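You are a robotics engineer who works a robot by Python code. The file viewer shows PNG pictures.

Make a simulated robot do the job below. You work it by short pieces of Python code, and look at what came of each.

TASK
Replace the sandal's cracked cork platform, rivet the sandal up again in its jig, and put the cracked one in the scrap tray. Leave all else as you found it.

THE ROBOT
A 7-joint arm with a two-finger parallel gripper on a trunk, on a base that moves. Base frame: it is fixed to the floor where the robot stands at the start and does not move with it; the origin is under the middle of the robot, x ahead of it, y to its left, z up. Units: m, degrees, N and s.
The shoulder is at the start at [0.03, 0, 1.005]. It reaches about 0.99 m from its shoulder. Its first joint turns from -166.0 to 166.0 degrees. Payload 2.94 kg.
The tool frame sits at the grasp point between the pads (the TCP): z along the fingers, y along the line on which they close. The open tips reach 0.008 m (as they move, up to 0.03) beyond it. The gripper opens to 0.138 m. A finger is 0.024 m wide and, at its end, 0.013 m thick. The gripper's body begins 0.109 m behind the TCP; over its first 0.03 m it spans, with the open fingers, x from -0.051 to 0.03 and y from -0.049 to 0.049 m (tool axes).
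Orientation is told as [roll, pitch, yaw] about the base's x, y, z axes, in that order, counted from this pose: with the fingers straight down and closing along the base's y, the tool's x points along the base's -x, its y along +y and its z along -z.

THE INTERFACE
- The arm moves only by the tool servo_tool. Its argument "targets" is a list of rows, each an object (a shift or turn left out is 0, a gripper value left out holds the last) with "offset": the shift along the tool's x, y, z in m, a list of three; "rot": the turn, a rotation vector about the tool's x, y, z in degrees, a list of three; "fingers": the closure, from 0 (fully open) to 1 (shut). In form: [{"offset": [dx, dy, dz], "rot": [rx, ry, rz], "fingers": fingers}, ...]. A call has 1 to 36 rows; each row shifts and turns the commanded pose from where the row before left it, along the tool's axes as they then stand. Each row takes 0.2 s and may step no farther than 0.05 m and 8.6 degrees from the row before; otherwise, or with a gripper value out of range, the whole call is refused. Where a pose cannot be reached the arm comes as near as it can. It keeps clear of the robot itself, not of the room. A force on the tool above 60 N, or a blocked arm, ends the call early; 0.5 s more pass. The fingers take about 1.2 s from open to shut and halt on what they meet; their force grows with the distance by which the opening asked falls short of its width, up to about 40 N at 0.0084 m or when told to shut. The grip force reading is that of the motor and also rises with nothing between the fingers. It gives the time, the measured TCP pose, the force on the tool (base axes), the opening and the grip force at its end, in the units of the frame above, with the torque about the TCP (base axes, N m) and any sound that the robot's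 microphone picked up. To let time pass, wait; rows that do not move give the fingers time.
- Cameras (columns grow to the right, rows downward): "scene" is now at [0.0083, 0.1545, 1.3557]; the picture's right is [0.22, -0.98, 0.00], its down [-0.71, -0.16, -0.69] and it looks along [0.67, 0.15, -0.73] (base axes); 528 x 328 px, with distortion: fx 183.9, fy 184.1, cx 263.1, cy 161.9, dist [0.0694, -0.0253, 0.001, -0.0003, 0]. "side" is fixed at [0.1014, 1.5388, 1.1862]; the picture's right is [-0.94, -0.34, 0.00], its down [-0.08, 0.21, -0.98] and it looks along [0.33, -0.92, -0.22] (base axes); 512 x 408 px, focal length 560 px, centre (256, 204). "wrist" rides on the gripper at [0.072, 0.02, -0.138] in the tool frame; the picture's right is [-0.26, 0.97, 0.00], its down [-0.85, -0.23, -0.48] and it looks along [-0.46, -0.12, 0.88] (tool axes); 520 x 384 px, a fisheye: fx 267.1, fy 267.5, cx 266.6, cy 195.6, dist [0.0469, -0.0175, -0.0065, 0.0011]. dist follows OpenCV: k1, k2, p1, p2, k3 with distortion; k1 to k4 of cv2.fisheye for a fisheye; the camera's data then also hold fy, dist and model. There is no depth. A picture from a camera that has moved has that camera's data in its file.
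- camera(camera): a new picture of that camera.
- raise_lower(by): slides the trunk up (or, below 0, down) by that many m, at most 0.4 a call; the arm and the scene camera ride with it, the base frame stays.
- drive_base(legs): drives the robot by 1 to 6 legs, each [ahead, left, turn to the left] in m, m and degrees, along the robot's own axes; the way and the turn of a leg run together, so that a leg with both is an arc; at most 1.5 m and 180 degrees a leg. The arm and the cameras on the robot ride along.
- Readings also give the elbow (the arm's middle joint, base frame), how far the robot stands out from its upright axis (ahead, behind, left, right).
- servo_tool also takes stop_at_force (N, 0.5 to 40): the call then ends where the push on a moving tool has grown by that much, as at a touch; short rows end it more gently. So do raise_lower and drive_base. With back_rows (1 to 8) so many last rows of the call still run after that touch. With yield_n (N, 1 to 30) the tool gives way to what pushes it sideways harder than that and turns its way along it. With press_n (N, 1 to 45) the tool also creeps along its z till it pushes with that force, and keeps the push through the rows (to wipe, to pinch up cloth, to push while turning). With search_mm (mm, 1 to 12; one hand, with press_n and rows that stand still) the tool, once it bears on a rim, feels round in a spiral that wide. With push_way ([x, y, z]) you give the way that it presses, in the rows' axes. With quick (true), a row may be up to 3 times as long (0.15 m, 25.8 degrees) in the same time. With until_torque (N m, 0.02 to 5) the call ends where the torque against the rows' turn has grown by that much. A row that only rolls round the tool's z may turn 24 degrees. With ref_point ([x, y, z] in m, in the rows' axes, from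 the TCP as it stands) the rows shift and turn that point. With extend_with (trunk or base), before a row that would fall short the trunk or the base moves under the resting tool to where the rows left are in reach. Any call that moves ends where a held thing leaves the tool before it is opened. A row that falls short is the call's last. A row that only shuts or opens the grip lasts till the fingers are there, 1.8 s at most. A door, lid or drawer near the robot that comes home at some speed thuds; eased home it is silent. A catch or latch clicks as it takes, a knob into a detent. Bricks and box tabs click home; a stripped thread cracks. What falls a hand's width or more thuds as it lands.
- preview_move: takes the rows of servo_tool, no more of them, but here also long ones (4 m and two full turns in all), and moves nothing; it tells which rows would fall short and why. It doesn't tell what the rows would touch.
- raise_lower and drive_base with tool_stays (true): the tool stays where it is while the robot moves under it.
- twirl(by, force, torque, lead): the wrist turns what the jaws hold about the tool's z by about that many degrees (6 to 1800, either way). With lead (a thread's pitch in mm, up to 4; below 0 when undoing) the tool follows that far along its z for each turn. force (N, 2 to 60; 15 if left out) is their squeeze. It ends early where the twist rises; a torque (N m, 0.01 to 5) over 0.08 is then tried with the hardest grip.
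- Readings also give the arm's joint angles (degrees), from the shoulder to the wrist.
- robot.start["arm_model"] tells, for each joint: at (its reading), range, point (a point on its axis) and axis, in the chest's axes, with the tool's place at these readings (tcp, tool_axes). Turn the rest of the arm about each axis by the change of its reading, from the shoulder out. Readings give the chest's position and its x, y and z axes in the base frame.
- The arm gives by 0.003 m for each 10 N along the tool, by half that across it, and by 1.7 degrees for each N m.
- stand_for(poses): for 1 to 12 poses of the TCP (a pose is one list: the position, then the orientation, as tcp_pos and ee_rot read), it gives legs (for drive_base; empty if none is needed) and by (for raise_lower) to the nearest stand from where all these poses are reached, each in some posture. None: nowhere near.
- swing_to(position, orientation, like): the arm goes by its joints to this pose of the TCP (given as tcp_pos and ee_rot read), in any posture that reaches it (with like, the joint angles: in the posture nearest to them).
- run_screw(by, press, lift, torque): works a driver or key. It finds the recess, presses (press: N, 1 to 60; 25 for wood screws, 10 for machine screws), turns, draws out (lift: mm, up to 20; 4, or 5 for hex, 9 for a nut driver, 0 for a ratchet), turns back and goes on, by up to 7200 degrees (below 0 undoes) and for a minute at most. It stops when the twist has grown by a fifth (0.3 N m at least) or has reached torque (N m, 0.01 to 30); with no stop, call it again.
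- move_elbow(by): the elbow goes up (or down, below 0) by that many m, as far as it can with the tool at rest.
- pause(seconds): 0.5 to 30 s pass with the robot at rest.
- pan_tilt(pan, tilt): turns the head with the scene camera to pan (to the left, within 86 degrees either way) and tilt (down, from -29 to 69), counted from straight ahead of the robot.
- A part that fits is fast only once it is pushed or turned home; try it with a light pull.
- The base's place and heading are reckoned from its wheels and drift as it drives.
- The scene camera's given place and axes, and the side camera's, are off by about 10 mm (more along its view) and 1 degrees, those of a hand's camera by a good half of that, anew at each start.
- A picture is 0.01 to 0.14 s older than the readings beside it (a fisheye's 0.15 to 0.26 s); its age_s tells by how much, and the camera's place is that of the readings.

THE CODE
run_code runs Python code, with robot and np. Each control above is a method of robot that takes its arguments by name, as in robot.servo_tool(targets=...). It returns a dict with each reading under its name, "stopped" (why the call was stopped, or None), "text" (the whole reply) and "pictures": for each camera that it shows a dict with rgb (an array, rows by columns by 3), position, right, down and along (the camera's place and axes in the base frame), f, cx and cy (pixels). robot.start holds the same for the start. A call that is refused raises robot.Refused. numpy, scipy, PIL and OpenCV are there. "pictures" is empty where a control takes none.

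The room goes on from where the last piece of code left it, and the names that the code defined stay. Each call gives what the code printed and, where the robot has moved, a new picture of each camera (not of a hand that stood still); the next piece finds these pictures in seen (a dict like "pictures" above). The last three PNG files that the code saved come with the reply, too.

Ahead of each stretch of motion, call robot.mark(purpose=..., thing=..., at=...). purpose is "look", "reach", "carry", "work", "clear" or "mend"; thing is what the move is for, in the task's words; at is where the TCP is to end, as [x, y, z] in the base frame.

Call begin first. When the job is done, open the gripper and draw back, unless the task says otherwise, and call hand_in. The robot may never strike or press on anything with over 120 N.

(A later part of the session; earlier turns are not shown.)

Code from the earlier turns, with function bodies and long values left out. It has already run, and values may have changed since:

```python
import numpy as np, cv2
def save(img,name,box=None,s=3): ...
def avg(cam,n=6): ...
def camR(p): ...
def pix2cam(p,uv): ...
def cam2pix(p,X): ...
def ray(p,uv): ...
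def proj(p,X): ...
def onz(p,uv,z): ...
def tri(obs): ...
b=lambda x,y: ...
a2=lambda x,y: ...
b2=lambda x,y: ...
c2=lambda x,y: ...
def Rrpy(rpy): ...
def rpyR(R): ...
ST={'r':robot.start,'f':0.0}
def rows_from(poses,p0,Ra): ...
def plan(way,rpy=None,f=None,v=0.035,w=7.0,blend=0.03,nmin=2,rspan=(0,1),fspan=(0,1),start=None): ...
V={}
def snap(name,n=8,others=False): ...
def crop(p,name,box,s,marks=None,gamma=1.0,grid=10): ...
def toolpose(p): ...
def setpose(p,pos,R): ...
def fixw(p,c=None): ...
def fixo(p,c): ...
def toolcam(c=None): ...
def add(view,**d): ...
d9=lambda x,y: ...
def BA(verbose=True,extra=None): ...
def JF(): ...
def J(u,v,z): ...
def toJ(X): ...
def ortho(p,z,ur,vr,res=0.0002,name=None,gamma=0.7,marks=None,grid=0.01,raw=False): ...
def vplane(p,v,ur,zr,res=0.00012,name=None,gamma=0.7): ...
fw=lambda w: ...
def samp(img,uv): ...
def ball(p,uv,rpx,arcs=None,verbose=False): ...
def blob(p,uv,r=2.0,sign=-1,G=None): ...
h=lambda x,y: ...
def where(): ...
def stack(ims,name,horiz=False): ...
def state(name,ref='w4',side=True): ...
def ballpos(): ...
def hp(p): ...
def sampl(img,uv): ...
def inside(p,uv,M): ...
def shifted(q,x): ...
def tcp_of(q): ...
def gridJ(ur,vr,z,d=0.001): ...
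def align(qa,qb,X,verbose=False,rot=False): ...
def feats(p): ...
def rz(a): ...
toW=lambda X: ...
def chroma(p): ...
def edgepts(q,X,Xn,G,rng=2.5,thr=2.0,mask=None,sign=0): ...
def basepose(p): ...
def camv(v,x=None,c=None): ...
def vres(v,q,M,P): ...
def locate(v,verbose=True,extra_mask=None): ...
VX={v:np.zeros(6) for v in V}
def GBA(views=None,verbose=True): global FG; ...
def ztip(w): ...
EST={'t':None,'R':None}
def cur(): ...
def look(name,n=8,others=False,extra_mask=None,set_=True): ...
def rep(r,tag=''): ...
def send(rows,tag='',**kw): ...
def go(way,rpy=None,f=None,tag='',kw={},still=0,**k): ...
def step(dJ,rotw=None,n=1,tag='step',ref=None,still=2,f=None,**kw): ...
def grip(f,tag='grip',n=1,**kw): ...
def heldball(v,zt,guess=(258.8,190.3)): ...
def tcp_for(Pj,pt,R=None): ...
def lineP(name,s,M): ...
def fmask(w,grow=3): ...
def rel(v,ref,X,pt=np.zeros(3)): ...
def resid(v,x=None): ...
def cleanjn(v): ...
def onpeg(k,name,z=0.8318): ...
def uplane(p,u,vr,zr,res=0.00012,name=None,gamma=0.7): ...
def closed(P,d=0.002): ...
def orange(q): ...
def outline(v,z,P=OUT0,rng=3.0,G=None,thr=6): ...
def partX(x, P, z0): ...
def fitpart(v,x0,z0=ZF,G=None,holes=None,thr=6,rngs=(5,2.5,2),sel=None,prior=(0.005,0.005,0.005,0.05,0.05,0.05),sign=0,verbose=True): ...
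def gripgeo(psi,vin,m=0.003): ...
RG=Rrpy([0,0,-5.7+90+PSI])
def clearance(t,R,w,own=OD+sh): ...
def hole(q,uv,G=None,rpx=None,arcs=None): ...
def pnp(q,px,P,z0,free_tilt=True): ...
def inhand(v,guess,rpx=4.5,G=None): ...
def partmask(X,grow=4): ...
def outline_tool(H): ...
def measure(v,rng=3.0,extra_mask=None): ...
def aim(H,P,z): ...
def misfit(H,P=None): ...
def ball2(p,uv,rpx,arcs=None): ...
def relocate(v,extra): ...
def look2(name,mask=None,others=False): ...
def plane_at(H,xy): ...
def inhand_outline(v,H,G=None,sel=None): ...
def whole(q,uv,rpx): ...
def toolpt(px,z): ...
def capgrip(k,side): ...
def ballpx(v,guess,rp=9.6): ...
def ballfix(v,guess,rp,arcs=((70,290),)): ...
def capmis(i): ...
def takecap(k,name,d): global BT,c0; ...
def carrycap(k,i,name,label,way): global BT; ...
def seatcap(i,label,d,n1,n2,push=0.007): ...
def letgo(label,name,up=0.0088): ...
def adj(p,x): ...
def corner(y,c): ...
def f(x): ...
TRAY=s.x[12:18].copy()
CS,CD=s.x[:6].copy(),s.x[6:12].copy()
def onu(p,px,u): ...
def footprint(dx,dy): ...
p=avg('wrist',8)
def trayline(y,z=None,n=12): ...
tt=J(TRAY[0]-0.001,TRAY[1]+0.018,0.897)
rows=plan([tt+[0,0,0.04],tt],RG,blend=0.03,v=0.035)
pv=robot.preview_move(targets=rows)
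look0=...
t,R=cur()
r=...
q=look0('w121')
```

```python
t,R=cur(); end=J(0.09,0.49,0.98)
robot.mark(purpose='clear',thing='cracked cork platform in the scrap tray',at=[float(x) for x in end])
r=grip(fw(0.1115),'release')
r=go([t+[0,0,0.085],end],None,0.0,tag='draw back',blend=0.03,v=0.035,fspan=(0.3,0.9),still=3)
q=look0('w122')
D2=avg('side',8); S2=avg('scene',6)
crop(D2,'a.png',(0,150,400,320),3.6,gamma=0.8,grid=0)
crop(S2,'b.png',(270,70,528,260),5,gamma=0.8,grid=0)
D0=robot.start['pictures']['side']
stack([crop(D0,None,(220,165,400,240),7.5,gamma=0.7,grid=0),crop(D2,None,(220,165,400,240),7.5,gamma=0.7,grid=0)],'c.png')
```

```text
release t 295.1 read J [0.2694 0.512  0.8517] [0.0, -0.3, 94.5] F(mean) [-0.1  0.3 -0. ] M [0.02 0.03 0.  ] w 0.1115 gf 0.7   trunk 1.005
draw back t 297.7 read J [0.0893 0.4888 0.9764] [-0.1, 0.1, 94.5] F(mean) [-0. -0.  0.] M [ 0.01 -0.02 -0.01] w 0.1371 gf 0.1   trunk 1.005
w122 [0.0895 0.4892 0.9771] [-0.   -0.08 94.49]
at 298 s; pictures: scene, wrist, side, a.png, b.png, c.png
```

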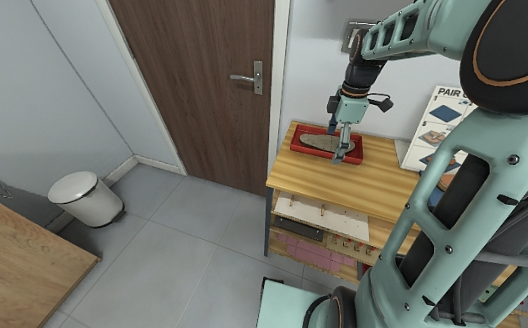

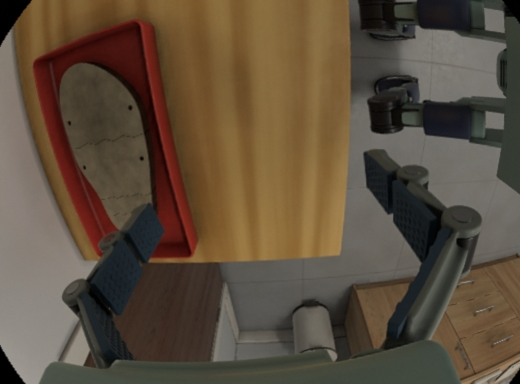

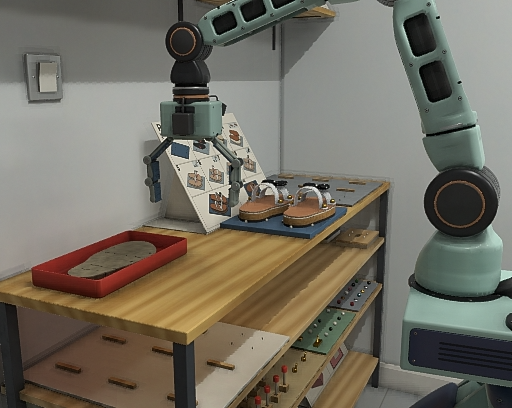

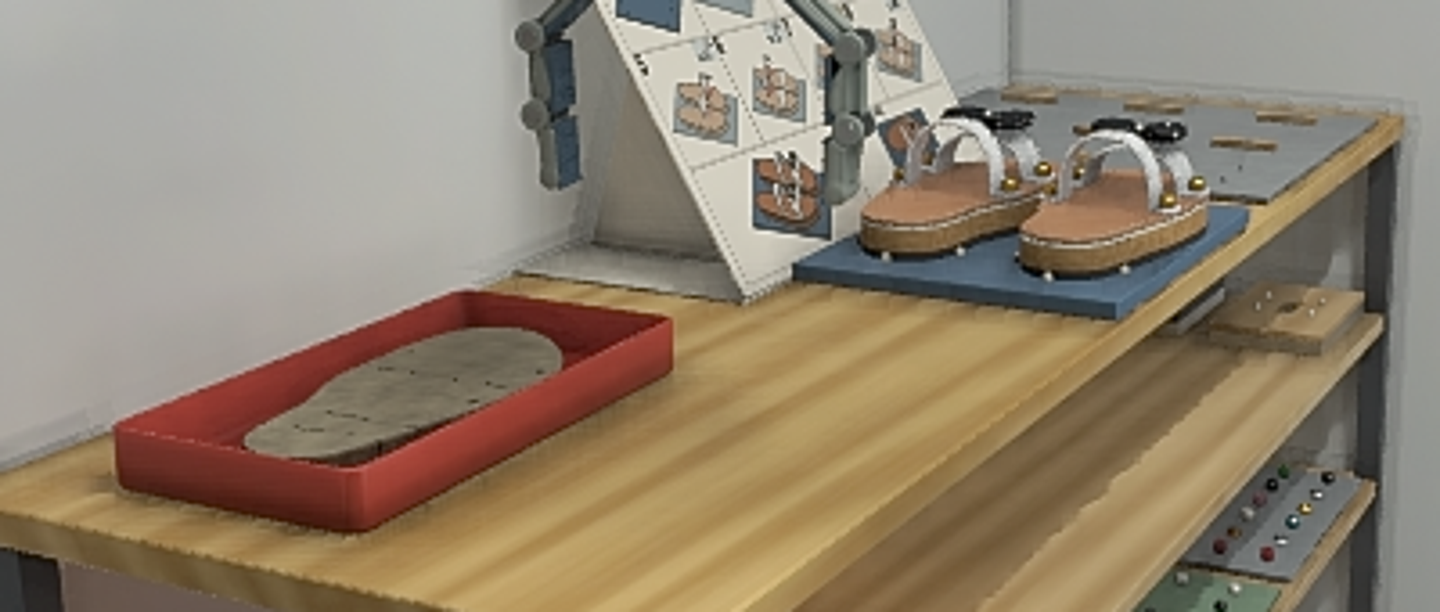

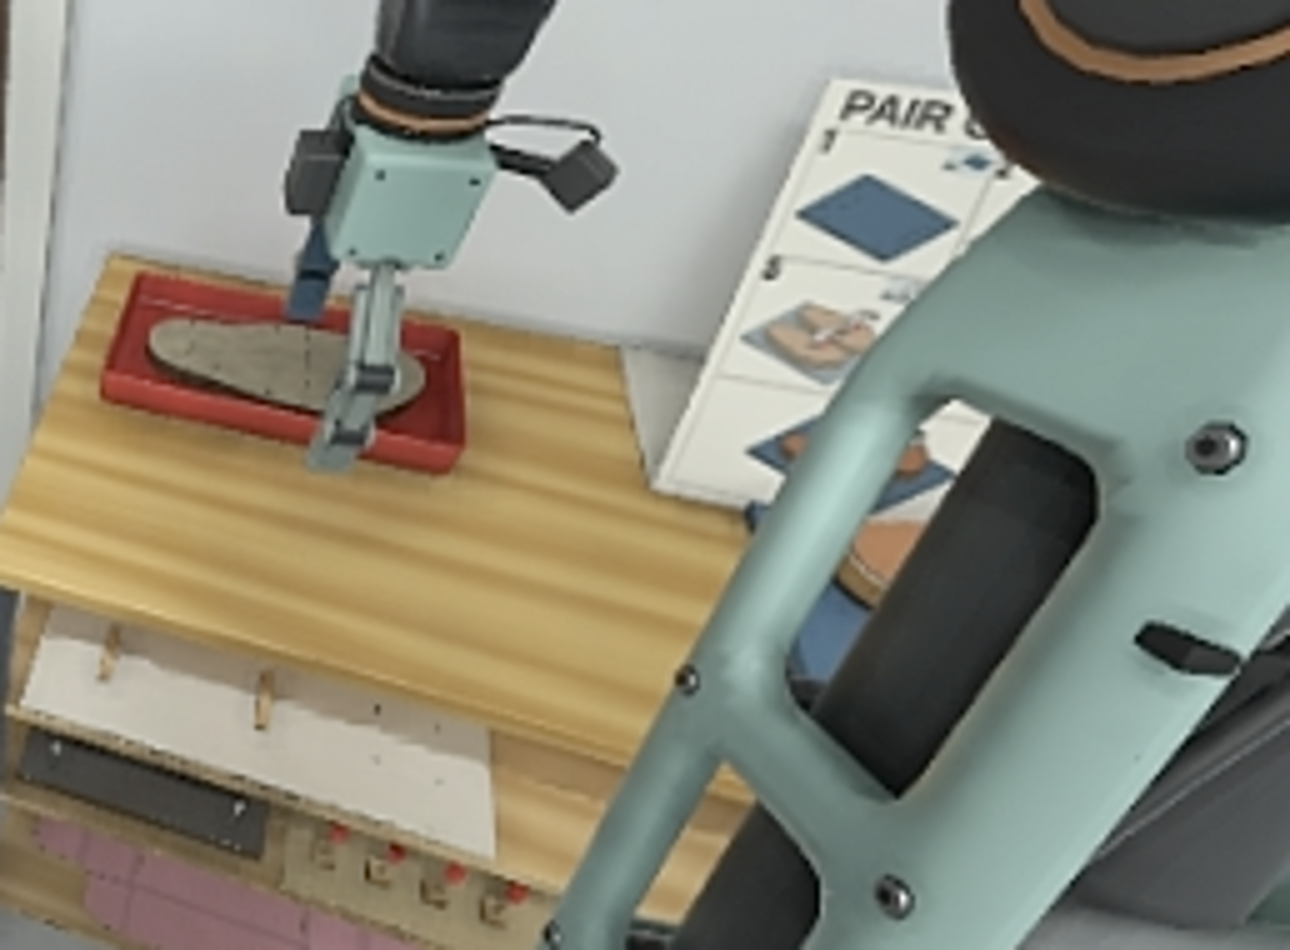

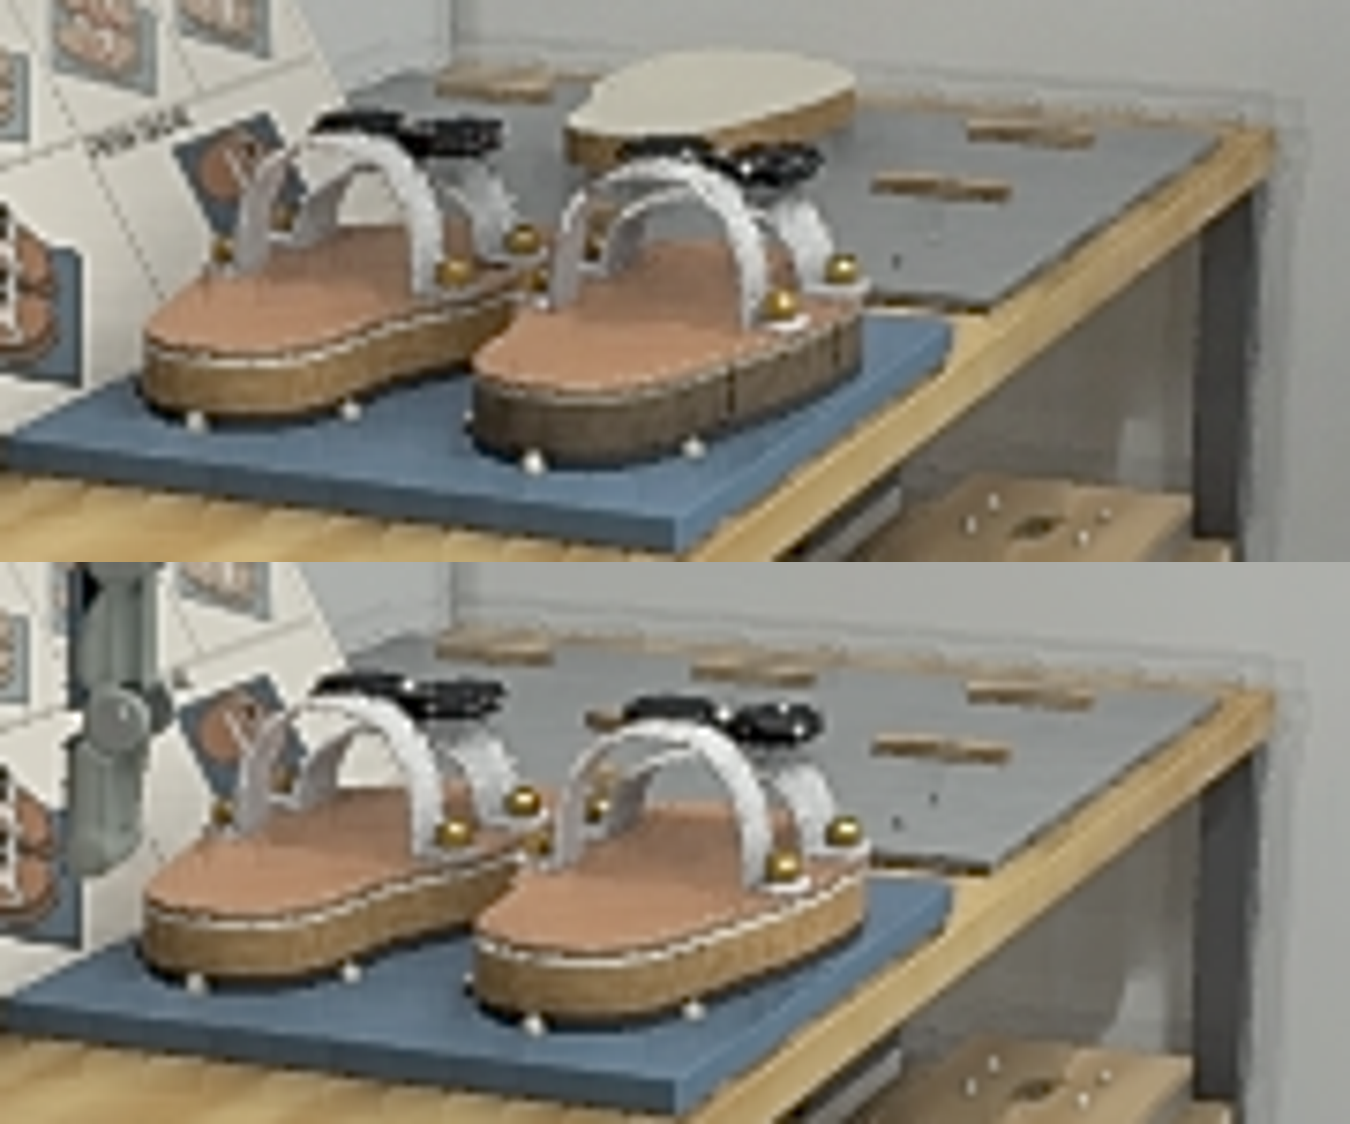

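Request:
hand_in()

```text
Handed in.
```

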